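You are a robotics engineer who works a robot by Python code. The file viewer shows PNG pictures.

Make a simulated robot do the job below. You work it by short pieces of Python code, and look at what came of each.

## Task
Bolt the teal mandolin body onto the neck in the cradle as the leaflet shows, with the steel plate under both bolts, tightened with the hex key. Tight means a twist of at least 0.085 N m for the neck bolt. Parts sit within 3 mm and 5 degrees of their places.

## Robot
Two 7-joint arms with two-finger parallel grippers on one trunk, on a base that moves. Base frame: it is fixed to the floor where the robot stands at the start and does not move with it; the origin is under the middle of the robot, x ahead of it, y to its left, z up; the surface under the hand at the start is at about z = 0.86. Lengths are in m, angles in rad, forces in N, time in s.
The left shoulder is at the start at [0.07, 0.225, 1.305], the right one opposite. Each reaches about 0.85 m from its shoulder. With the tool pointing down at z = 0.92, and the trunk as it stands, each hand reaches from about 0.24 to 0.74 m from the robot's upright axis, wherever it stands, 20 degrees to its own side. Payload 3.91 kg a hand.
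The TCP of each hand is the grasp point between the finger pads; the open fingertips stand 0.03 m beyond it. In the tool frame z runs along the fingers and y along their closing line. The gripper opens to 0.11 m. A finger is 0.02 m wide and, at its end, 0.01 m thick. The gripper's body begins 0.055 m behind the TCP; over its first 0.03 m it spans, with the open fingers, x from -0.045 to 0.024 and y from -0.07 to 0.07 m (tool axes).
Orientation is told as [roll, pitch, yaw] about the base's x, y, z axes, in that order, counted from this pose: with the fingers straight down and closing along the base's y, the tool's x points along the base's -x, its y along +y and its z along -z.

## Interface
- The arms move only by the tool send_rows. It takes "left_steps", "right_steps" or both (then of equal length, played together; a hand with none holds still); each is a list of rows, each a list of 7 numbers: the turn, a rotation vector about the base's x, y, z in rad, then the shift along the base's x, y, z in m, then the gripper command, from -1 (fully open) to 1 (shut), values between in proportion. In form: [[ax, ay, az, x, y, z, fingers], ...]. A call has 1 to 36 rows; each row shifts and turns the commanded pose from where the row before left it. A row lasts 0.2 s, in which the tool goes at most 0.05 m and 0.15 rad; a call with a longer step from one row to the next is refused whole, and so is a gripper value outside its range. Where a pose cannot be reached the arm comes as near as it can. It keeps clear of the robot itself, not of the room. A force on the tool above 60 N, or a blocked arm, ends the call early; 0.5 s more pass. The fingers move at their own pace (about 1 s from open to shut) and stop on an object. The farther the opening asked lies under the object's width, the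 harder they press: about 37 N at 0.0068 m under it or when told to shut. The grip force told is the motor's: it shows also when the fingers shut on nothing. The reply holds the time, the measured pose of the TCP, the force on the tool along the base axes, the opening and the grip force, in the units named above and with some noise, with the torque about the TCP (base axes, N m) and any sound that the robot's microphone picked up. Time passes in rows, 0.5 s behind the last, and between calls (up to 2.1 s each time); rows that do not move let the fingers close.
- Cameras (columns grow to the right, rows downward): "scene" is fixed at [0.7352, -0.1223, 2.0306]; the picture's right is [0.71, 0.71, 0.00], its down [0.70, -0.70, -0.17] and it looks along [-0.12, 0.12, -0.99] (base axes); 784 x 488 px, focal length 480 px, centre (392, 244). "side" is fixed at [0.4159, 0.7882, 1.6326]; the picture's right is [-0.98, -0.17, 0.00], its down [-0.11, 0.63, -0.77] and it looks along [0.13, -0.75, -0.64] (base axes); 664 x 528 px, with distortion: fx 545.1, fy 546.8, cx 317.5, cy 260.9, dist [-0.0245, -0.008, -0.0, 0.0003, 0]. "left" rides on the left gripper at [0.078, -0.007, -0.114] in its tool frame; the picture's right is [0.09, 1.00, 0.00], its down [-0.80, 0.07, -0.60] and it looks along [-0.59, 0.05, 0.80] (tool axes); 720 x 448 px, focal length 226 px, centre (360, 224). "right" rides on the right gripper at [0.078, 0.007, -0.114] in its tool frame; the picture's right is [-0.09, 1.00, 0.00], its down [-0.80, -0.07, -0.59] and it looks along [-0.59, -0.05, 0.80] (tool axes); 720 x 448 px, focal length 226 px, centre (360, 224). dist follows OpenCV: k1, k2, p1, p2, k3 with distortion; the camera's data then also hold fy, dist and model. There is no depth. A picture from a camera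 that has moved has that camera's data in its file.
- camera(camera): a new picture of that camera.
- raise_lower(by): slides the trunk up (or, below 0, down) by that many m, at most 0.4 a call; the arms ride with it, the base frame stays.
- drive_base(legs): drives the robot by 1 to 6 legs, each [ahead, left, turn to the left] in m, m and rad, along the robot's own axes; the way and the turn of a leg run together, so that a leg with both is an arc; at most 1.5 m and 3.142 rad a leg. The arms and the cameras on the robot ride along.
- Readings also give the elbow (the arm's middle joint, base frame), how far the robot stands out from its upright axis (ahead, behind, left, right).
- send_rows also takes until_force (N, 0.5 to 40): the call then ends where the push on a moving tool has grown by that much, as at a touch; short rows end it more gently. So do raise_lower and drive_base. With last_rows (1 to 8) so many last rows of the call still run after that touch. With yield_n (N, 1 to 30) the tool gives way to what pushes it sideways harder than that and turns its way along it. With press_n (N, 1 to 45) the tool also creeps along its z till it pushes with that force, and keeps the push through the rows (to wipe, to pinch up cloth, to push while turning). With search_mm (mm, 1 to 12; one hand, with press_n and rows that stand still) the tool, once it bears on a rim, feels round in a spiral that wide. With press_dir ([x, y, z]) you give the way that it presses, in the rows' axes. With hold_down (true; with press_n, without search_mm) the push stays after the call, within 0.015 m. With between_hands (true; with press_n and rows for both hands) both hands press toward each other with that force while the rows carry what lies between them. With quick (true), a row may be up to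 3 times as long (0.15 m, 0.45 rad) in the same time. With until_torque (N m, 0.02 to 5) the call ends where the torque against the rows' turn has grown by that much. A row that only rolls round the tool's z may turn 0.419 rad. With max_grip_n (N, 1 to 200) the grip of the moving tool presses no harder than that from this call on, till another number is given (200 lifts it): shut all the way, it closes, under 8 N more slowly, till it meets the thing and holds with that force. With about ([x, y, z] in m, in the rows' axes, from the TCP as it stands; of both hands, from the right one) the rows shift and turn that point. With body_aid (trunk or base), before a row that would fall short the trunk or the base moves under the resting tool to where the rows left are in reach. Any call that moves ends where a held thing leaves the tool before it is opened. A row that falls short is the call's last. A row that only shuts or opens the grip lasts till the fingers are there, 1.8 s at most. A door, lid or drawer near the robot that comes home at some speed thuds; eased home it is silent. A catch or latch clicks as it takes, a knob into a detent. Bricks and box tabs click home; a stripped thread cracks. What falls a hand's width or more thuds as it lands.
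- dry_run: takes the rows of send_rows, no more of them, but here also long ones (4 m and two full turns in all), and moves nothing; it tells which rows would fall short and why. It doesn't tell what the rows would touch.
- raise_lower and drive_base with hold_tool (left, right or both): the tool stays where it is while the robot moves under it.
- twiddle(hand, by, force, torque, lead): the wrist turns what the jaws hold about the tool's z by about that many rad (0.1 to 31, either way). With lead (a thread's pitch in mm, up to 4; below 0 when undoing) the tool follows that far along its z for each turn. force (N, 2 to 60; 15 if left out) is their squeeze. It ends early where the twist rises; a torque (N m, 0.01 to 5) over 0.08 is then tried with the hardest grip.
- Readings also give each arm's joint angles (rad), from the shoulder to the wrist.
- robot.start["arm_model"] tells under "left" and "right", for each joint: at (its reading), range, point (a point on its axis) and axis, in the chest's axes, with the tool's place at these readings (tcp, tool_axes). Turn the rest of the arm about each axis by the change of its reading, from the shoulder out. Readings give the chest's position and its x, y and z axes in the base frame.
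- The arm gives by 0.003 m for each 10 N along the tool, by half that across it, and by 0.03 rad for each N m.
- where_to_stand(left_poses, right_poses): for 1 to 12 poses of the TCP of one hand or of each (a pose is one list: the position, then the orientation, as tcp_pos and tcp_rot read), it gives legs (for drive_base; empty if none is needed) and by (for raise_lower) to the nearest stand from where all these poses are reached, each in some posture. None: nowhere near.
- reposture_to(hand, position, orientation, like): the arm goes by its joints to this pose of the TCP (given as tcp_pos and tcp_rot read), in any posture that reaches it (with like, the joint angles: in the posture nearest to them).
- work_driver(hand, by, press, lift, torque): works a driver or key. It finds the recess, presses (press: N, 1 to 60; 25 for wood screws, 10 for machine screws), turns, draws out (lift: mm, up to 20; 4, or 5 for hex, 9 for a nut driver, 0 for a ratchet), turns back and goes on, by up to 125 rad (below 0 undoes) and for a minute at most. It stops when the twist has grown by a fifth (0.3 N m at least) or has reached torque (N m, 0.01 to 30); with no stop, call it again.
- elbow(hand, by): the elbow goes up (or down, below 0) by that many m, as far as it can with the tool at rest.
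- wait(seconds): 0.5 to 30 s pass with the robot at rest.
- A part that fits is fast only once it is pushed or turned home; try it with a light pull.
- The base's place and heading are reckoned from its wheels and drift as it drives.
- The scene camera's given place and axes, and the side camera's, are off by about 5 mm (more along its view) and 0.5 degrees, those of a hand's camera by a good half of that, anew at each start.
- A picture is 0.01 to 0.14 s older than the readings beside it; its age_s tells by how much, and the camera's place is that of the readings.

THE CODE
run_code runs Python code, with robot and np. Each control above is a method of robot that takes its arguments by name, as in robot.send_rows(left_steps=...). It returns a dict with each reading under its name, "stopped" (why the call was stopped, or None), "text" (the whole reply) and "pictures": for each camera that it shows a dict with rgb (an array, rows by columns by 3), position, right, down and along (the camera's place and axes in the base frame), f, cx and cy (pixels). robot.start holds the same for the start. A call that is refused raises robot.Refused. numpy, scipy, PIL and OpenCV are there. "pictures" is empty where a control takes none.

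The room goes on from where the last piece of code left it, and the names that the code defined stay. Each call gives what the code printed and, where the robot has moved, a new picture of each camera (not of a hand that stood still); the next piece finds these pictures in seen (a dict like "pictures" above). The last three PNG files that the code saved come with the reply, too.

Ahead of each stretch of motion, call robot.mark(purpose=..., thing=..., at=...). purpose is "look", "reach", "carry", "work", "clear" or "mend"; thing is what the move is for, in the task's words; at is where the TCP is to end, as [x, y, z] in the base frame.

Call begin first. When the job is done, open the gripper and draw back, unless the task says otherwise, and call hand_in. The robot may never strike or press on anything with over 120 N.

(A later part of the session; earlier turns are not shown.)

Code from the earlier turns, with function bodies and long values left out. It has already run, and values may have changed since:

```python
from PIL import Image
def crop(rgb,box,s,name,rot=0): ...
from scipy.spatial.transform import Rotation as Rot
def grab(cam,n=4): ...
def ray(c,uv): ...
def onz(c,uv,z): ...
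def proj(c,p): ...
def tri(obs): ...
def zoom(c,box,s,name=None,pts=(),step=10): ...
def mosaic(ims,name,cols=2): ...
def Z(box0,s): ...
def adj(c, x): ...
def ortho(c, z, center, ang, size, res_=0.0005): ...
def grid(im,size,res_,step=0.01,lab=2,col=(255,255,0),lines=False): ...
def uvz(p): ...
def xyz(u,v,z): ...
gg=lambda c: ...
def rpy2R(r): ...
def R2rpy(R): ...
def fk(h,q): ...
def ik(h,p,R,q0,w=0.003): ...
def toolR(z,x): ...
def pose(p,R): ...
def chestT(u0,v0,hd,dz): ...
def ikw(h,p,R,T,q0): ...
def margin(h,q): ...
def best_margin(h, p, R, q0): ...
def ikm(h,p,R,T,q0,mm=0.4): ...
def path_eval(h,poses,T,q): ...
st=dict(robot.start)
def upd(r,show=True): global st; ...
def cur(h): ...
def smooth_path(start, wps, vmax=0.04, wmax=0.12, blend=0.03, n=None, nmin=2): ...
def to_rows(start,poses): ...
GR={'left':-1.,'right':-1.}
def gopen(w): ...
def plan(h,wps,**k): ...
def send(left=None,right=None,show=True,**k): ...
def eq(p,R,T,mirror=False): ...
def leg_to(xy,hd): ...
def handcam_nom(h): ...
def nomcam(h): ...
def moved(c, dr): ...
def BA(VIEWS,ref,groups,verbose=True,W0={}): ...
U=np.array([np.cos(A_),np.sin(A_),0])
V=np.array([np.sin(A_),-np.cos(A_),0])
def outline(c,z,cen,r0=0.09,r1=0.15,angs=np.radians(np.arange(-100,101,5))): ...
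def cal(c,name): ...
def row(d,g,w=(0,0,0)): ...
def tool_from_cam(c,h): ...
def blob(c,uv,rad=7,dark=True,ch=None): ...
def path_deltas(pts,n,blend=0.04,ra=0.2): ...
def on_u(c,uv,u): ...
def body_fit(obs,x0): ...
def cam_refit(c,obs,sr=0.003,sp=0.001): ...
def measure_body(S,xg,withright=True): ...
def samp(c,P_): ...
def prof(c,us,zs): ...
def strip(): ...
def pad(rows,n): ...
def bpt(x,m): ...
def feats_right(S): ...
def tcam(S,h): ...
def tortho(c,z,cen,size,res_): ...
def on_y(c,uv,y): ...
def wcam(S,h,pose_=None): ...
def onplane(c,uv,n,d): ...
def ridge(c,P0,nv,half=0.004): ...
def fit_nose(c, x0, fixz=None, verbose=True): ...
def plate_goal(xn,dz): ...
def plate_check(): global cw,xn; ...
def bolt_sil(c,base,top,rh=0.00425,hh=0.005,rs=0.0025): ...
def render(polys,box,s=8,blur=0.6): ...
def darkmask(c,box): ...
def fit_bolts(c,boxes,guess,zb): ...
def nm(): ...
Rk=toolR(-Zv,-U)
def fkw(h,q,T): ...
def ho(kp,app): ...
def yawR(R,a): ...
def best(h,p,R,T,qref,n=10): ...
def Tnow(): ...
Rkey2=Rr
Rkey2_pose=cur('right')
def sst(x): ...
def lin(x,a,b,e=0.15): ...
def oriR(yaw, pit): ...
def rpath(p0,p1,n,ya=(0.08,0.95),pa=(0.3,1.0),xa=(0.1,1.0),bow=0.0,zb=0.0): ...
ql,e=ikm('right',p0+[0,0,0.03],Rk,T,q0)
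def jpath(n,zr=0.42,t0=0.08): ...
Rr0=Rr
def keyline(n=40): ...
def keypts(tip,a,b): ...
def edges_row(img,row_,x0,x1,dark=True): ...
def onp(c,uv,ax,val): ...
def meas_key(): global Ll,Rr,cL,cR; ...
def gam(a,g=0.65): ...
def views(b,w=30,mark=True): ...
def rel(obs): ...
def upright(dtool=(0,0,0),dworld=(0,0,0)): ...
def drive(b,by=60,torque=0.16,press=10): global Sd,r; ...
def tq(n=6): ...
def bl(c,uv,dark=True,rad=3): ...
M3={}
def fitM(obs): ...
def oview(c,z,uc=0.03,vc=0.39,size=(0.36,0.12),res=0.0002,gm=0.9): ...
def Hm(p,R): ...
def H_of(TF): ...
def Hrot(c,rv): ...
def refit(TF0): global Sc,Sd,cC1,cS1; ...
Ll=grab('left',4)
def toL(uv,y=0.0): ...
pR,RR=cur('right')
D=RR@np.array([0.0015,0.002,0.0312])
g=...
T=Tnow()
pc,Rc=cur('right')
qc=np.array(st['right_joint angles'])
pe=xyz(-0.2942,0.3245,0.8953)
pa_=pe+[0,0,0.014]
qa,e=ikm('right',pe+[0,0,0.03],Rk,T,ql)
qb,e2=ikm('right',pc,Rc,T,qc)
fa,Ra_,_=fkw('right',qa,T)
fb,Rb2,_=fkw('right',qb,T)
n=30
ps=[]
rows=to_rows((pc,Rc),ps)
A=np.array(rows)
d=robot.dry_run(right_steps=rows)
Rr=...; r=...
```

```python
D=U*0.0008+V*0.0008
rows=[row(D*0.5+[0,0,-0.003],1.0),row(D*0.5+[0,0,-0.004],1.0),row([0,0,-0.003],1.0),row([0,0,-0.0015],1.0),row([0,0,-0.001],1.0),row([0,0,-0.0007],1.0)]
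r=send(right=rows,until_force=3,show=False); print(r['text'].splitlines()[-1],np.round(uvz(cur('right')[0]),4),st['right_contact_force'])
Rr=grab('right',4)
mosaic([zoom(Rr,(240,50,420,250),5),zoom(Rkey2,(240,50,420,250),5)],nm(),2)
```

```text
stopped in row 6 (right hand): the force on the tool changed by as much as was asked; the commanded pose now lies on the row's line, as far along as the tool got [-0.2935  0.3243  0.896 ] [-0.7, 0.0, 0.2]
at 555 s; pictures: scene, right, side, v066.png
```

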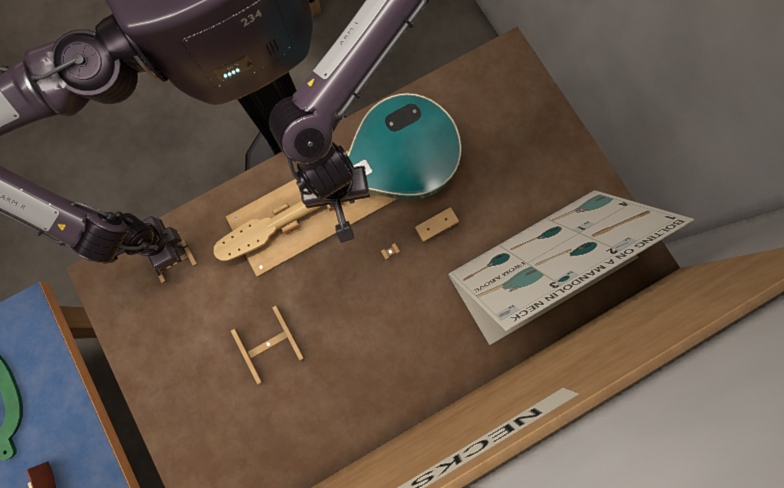

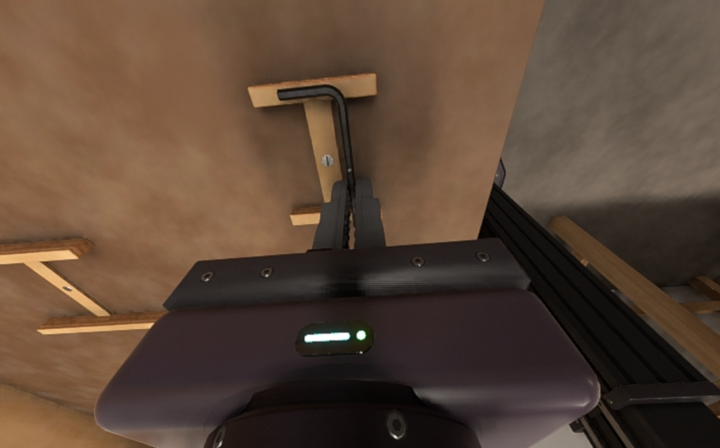

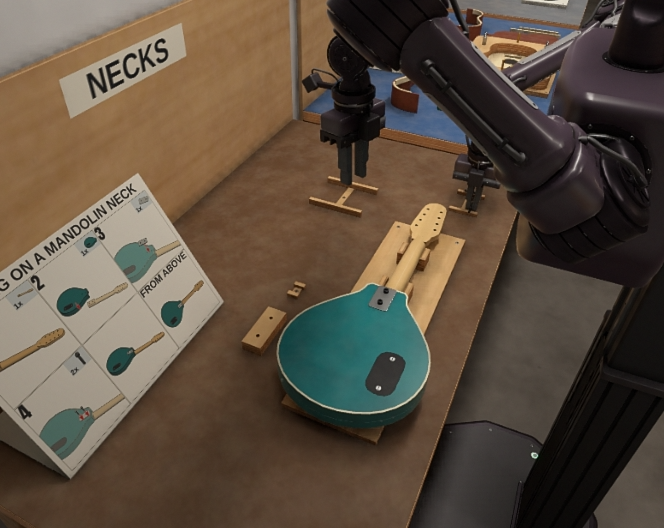

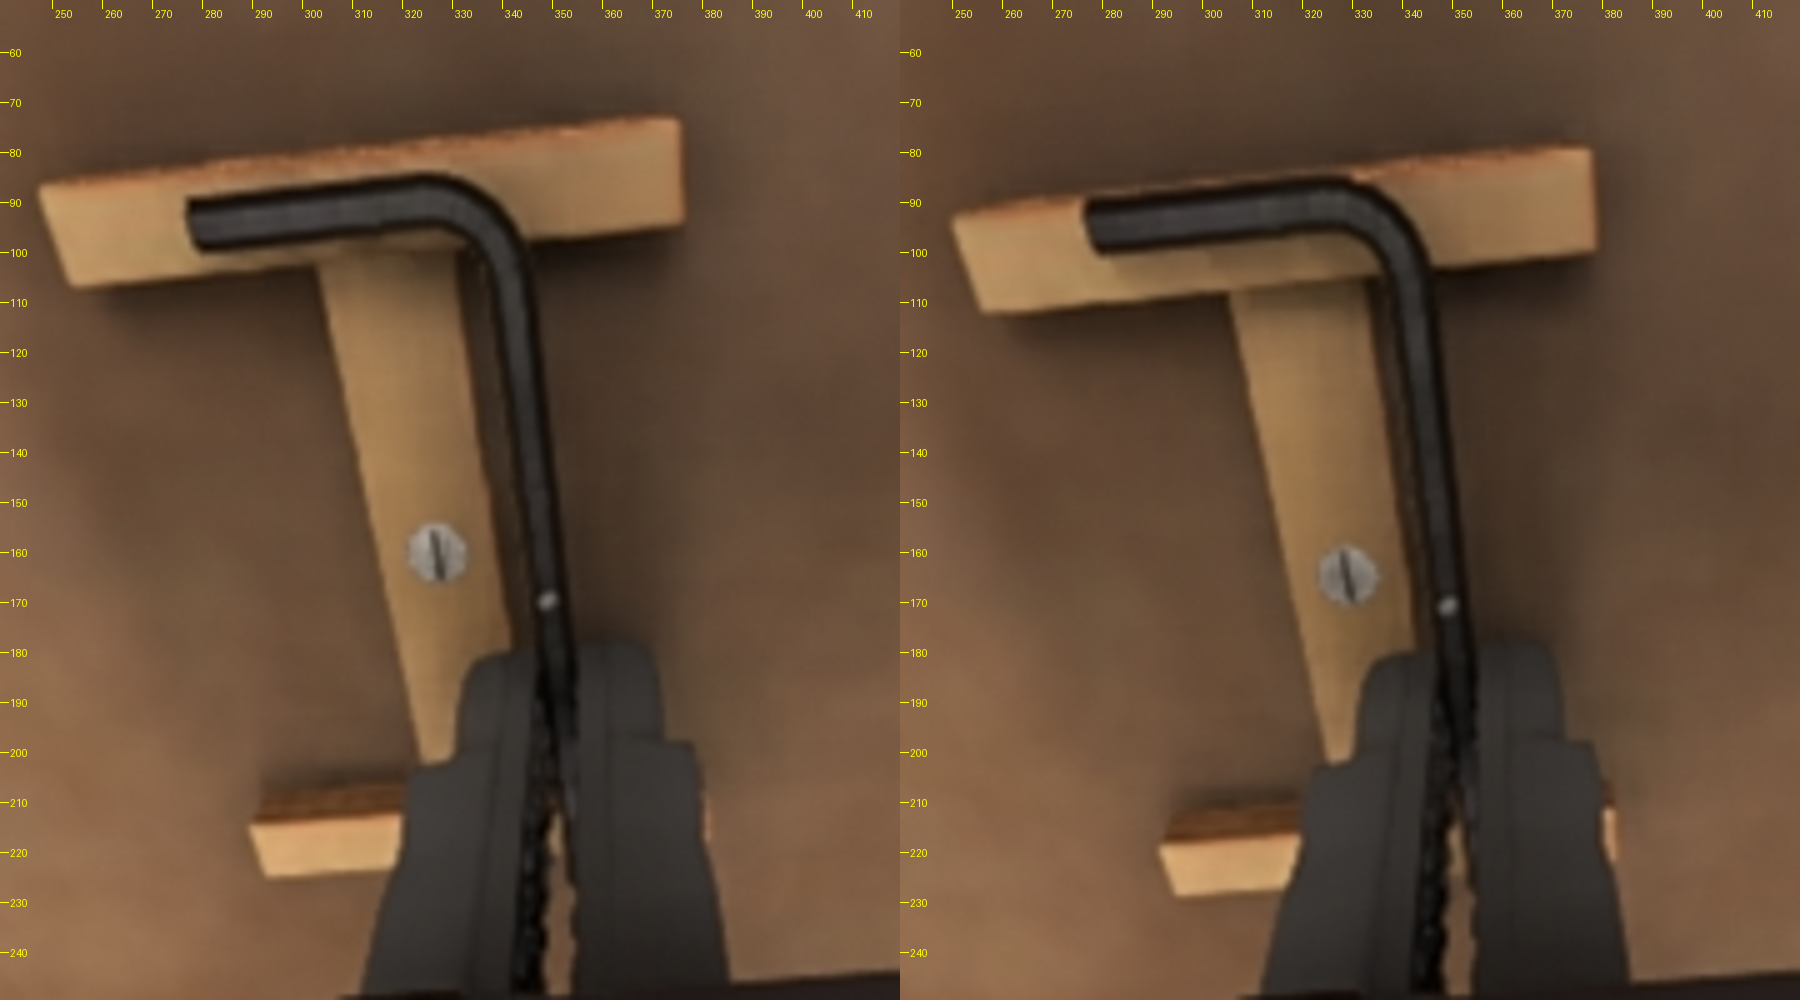

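```python
pc,Rc=cur('right'); g=gopen(0.022)
robot.mark(purpose='clear',thing='hex key',at=[float(x) for x in pc+[0,0,0.095]])
r=send(right=[row([0,0,0],g)],show=False); print(st['right_opening'],st['right_contact_force'])
if st['right_opening']>0.018:
    r=send(right=[row([0,0,d],g) for d in (0.005,0.014,0.022,0.024,0.02,0.01)])
Sc=grab('scene',6); Sd=grab('side',6); meas_key()
TF=fitM([(cal(Sd,'side'),k_,proj(cal(Sd,'side'),M3[k_])-.5) for k_ in ('n1','n2','n3','n4','h1','h2','h3','h4','s1','s2')]+[(cal(Sc,'scene'),k_,proj(cal(Sc,'scene'),M3[k_])-.5) for k_ in ('s1','s2','h1','h2','h3','h4','n1','n2','n3','n4')])
zoom(Sd,(230,170,500,450),6,nm(),step=20)
mosaic([zoom(Rr,(270,50,420,220),5),zoom(gam(Sd['rgb']),(360,272,410,320),17)],nm(),2)
```

```text
0.0224 [-0.1, -0.5, 0.0]
time: 557.7
left_tcp_pos: [0.4981, -0.032, 1.1583]
left_tcp_rot: [-0.004, -0.059, 2.524]
left_contact_force: [-0.6, 0.8, -0.3]
left_wrist_torque: [0.01, -0.03, -0.01]
left_opening: 0.0264
left_grasp_force: 0.1
left_joint angles: [2.286, 0.202, -1.991, 1.778, -1.201, 0.681, -0.394]
left_elbow: [0.4421, 0.2482, 1.4874]
right_tcp_pos: [0.2325, -0.3717, 0.9924]
right_tcp_rot: [-0.001, -0.001, 1.298]
right_contact_force: [-0.8, 0.4, 0.0]
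right_wrist_torque: [0.04, 0.0, -0.02]
right_opening: 0.0224
right_grasp_force: 0.0
right_joint angles: [1.363, 1.859, -1.578, 2.4, -1.384, -0.113, 0.545]
right_elbow: [-0.0414, -0.4376, 1.3117]
right joints allow a turn about the tool's z of: [2.443, -3.491]
trunk travel left (down, up): [-0.794, 0.146]
robot x, y, heading: [0.082, 0.0624, -0.261]
stands out: [0.531, 0.265, 0.329, 0.587]
chest position: [0.0876, 0.0612, 1.2992]
chest axes: [[0.9673, -0.2538, -0.0029], [0.2538, 0.9673, 0.0018], [0.0023, -0.0024, 1.0]]
du,dv,dz mm [0.8 0.3 0.1] rot about U,V,Z deg [-0.16 -0.01 -0.08] rms 0.11
at 558 s; pictures: scene, right, side, v067.png, v068.png
```

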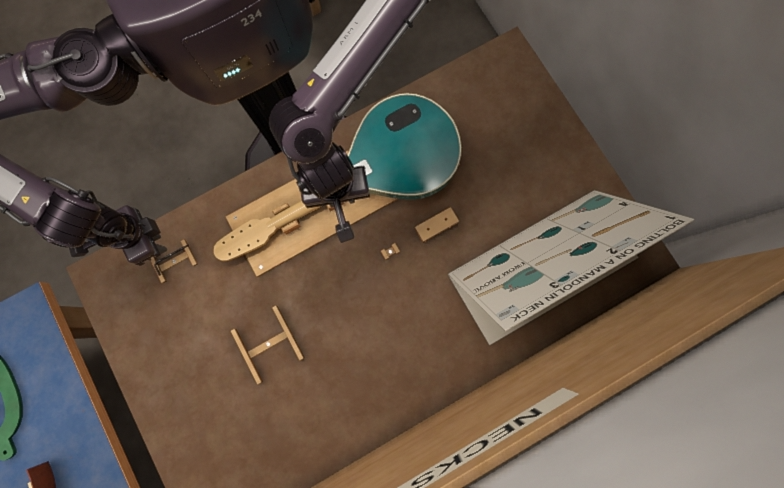

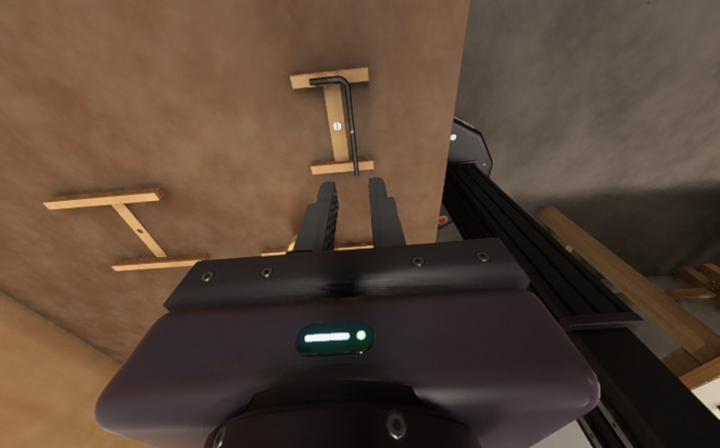

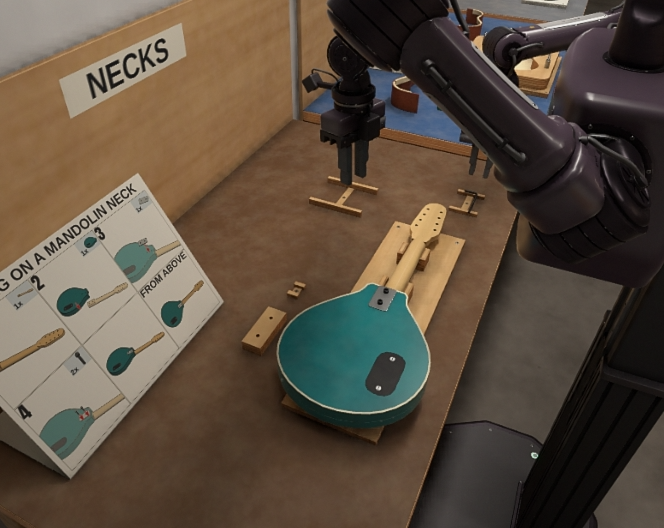

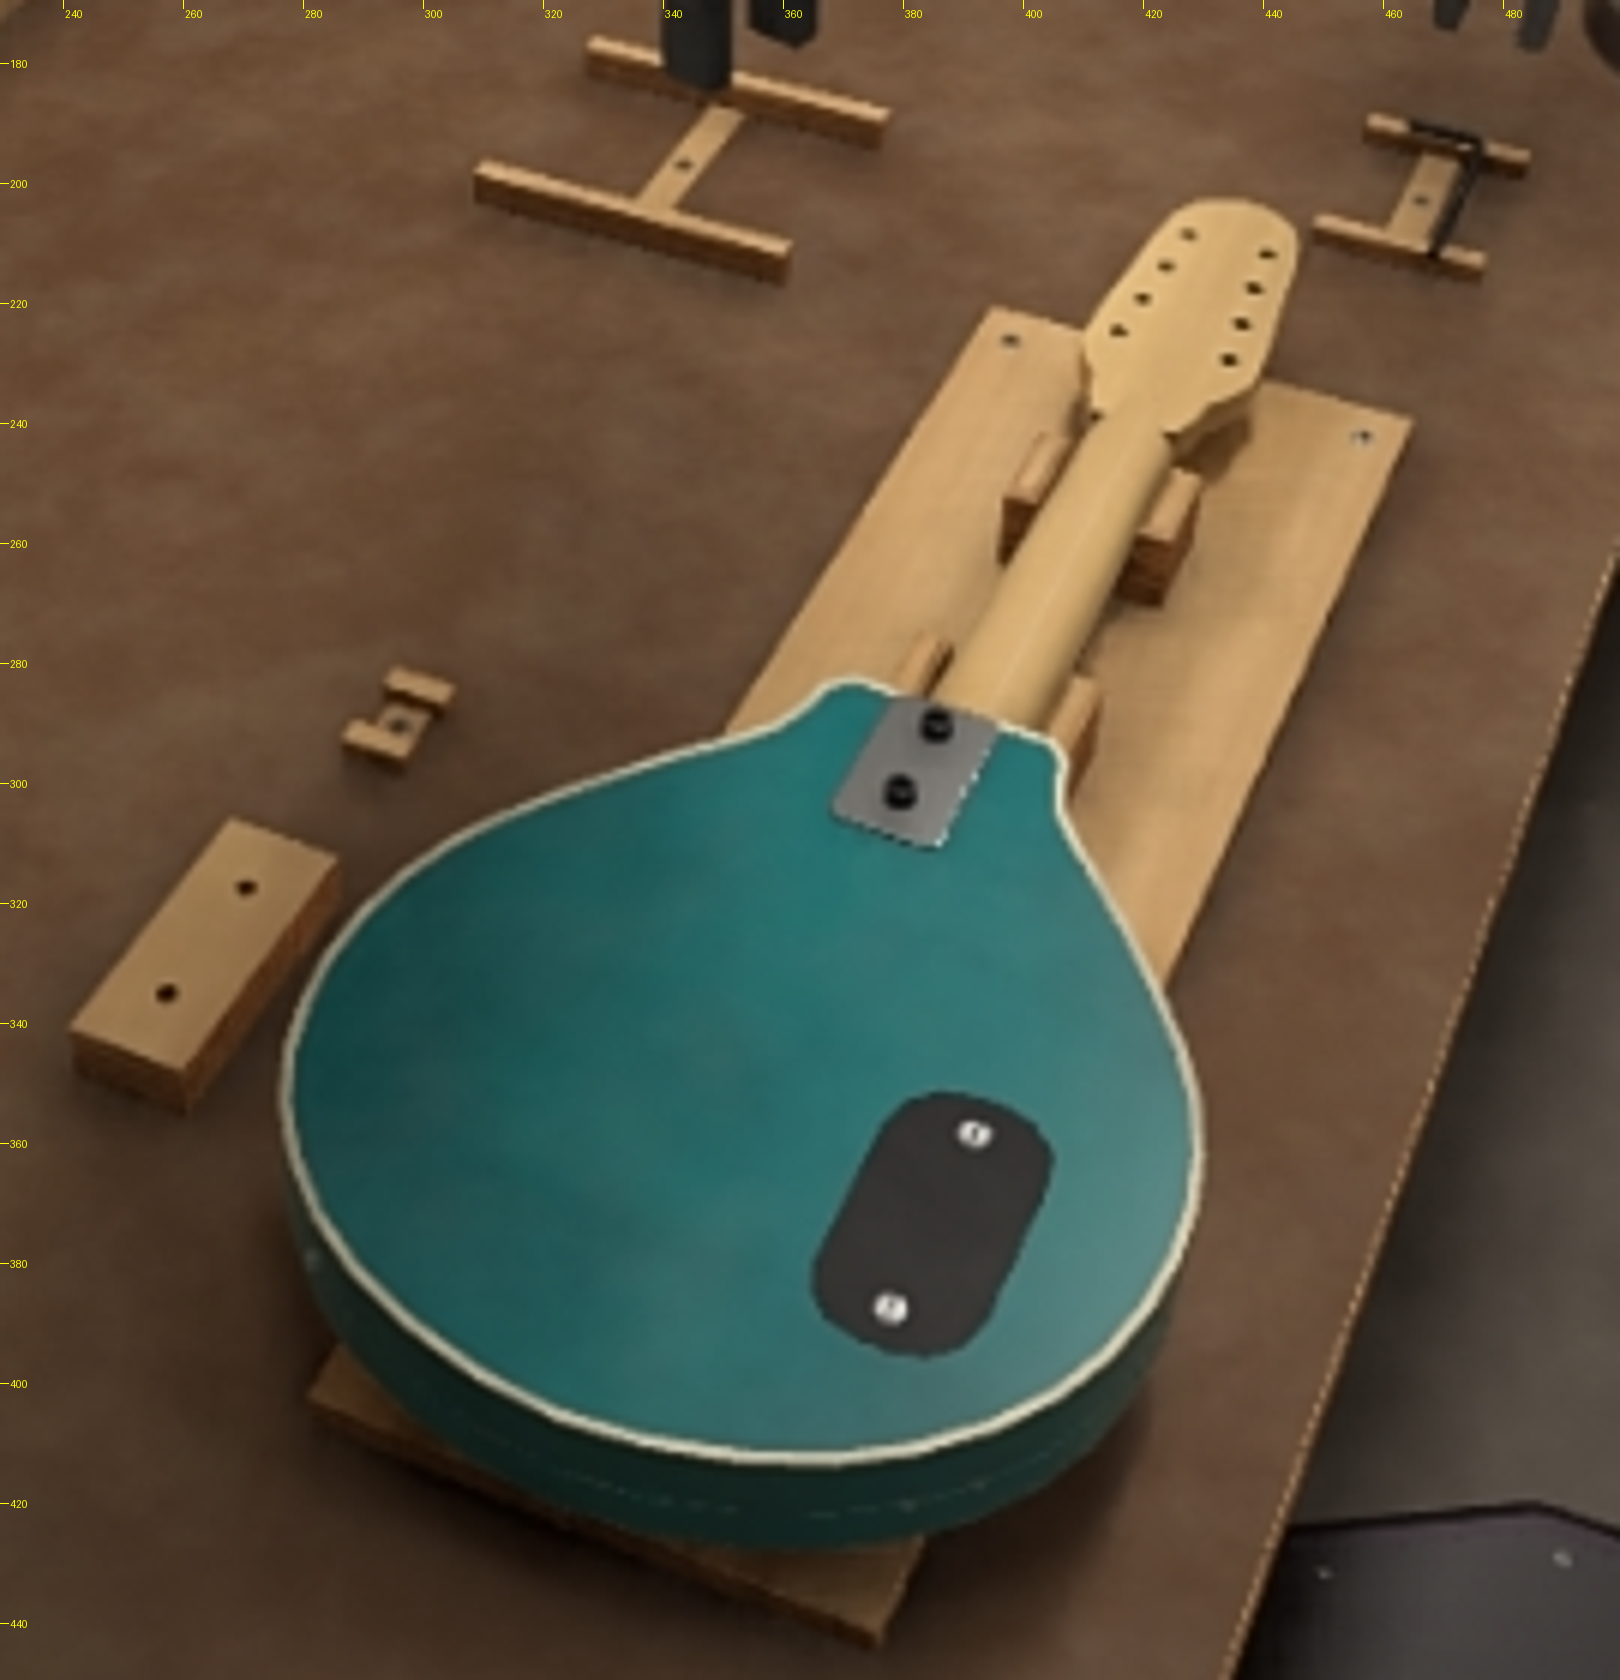

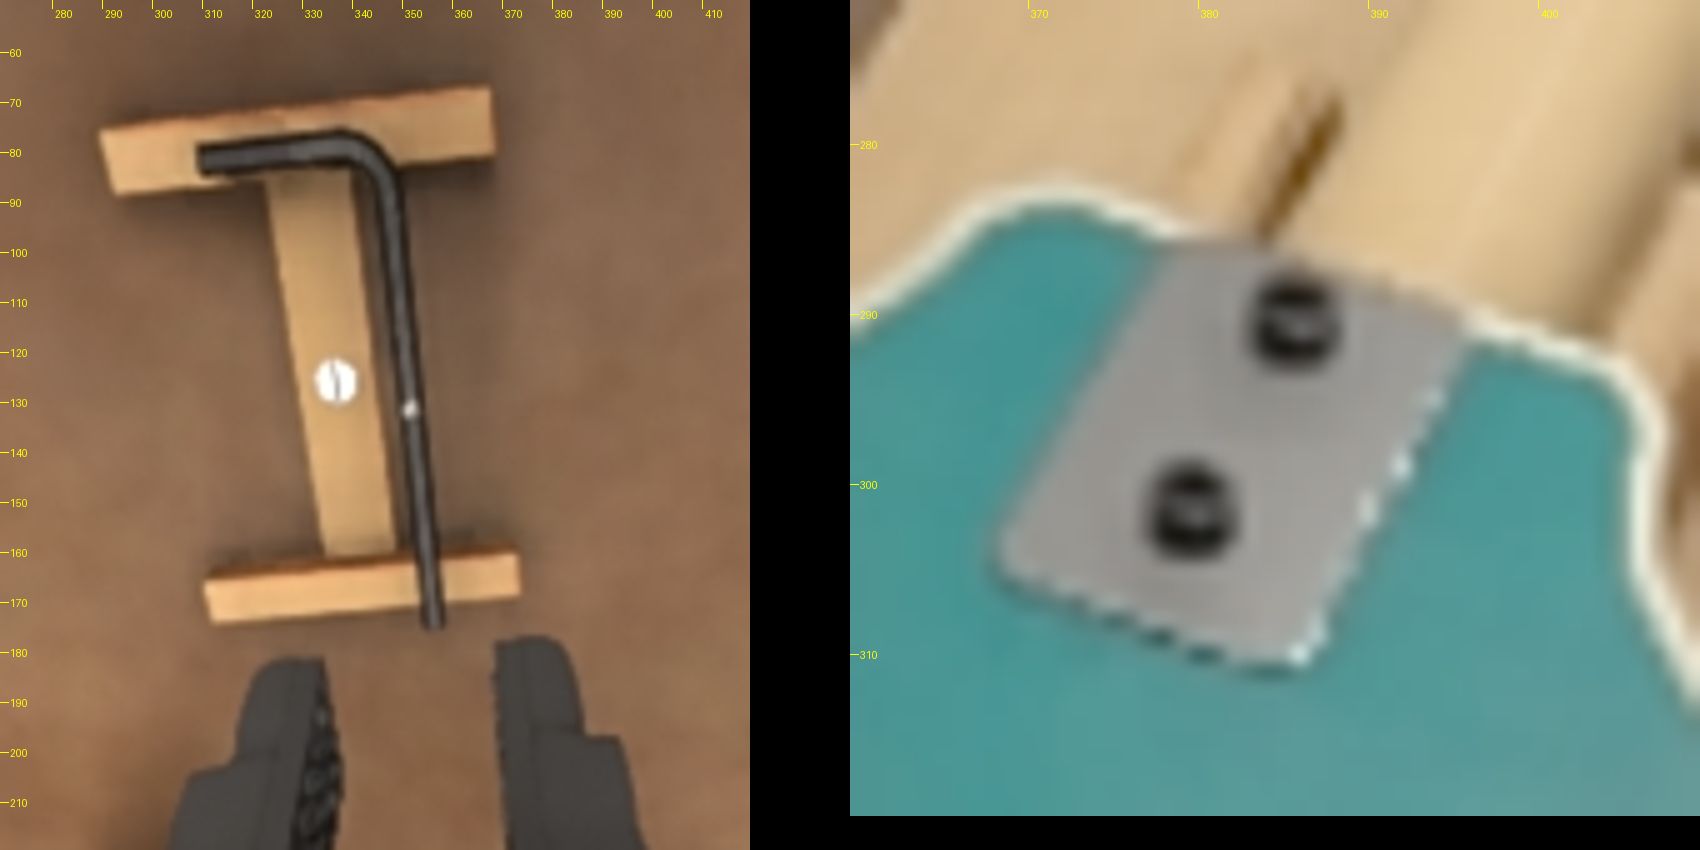

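```python
P0=robot.start['pictures']
mosaic([Image.fromarray(P0['scene']['rgb']),Image.fromarray(Sc['rgb']),Image.fromarray(P0['side']['rgb']),Image.fromarray(Sd['rgb'])],nm(),2)
zoom(Sd,(0,165,230,490),5,nm(),step=50)
```

```text
at 558 s; pictures: v069.png, v070.png
```

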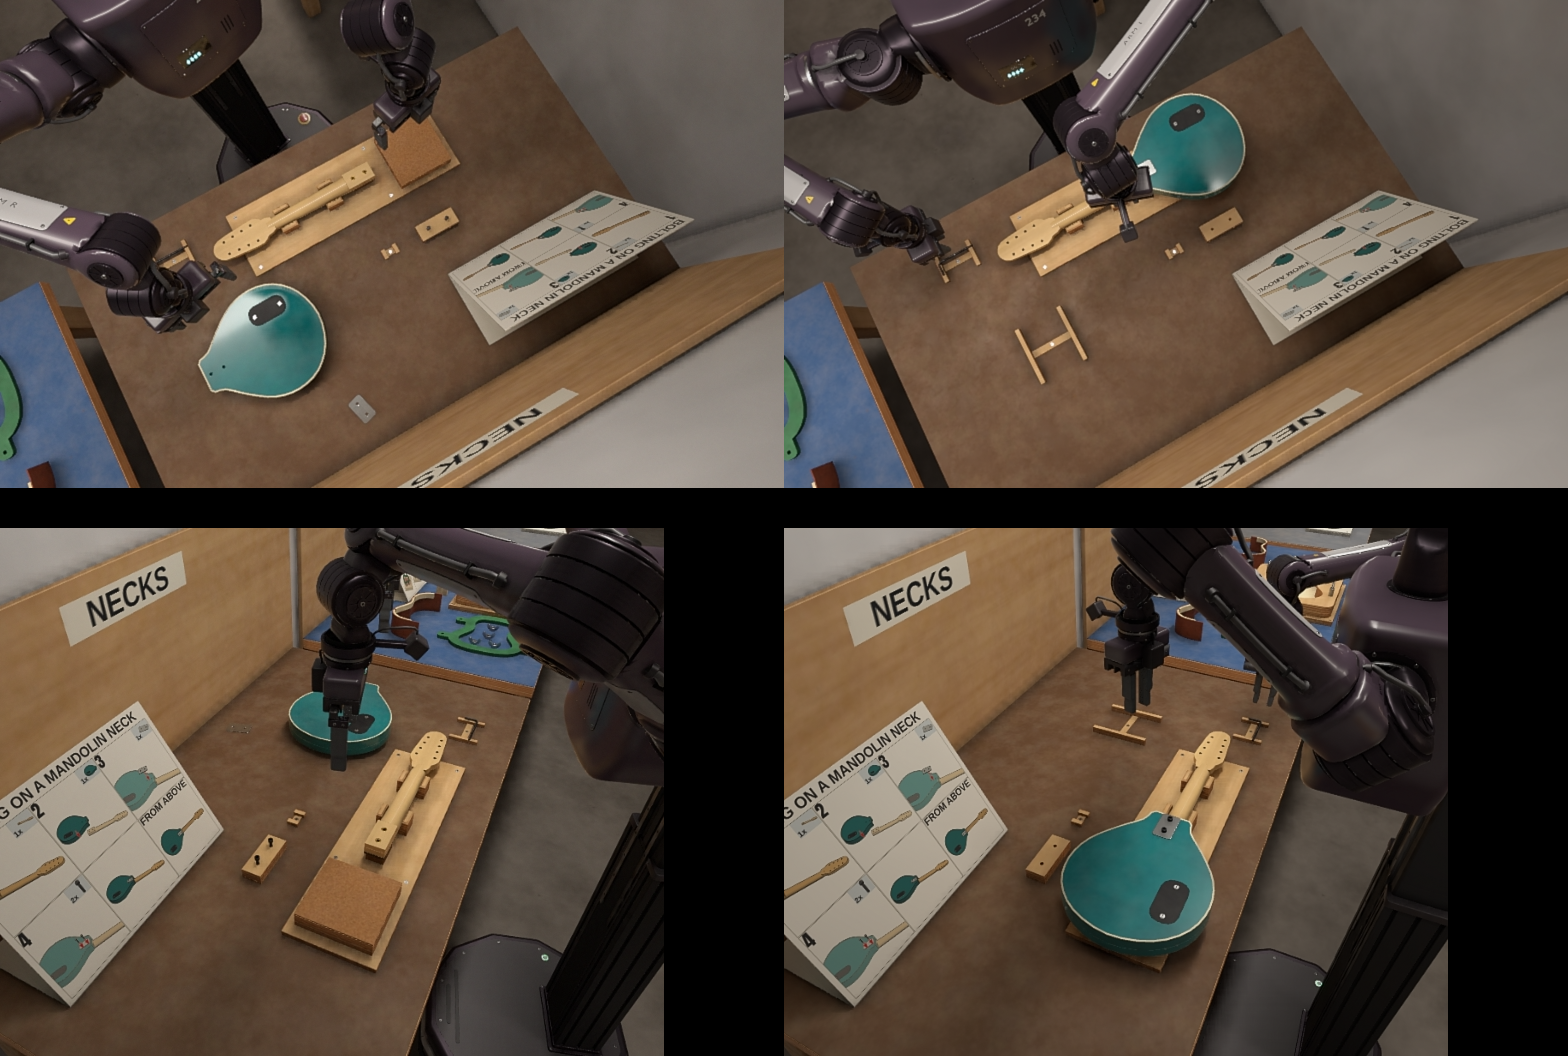

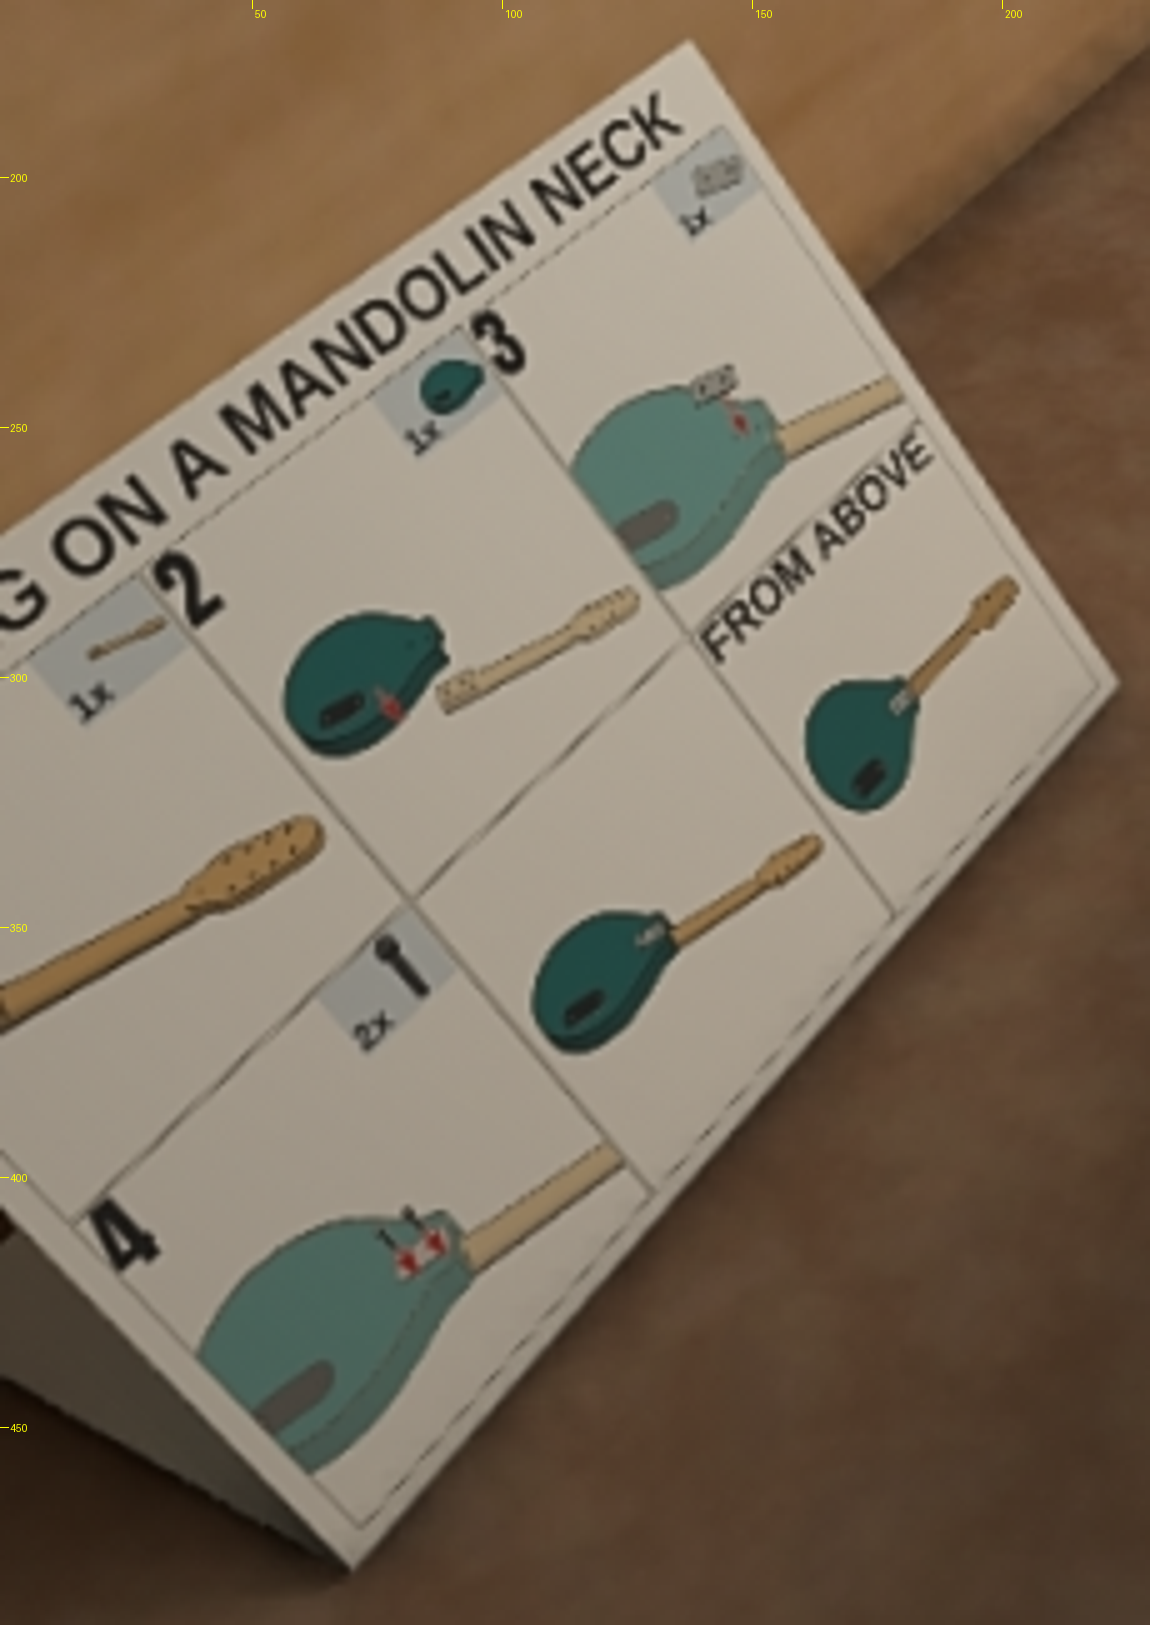

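Request:
hand_in()

```text
Handed in.
```

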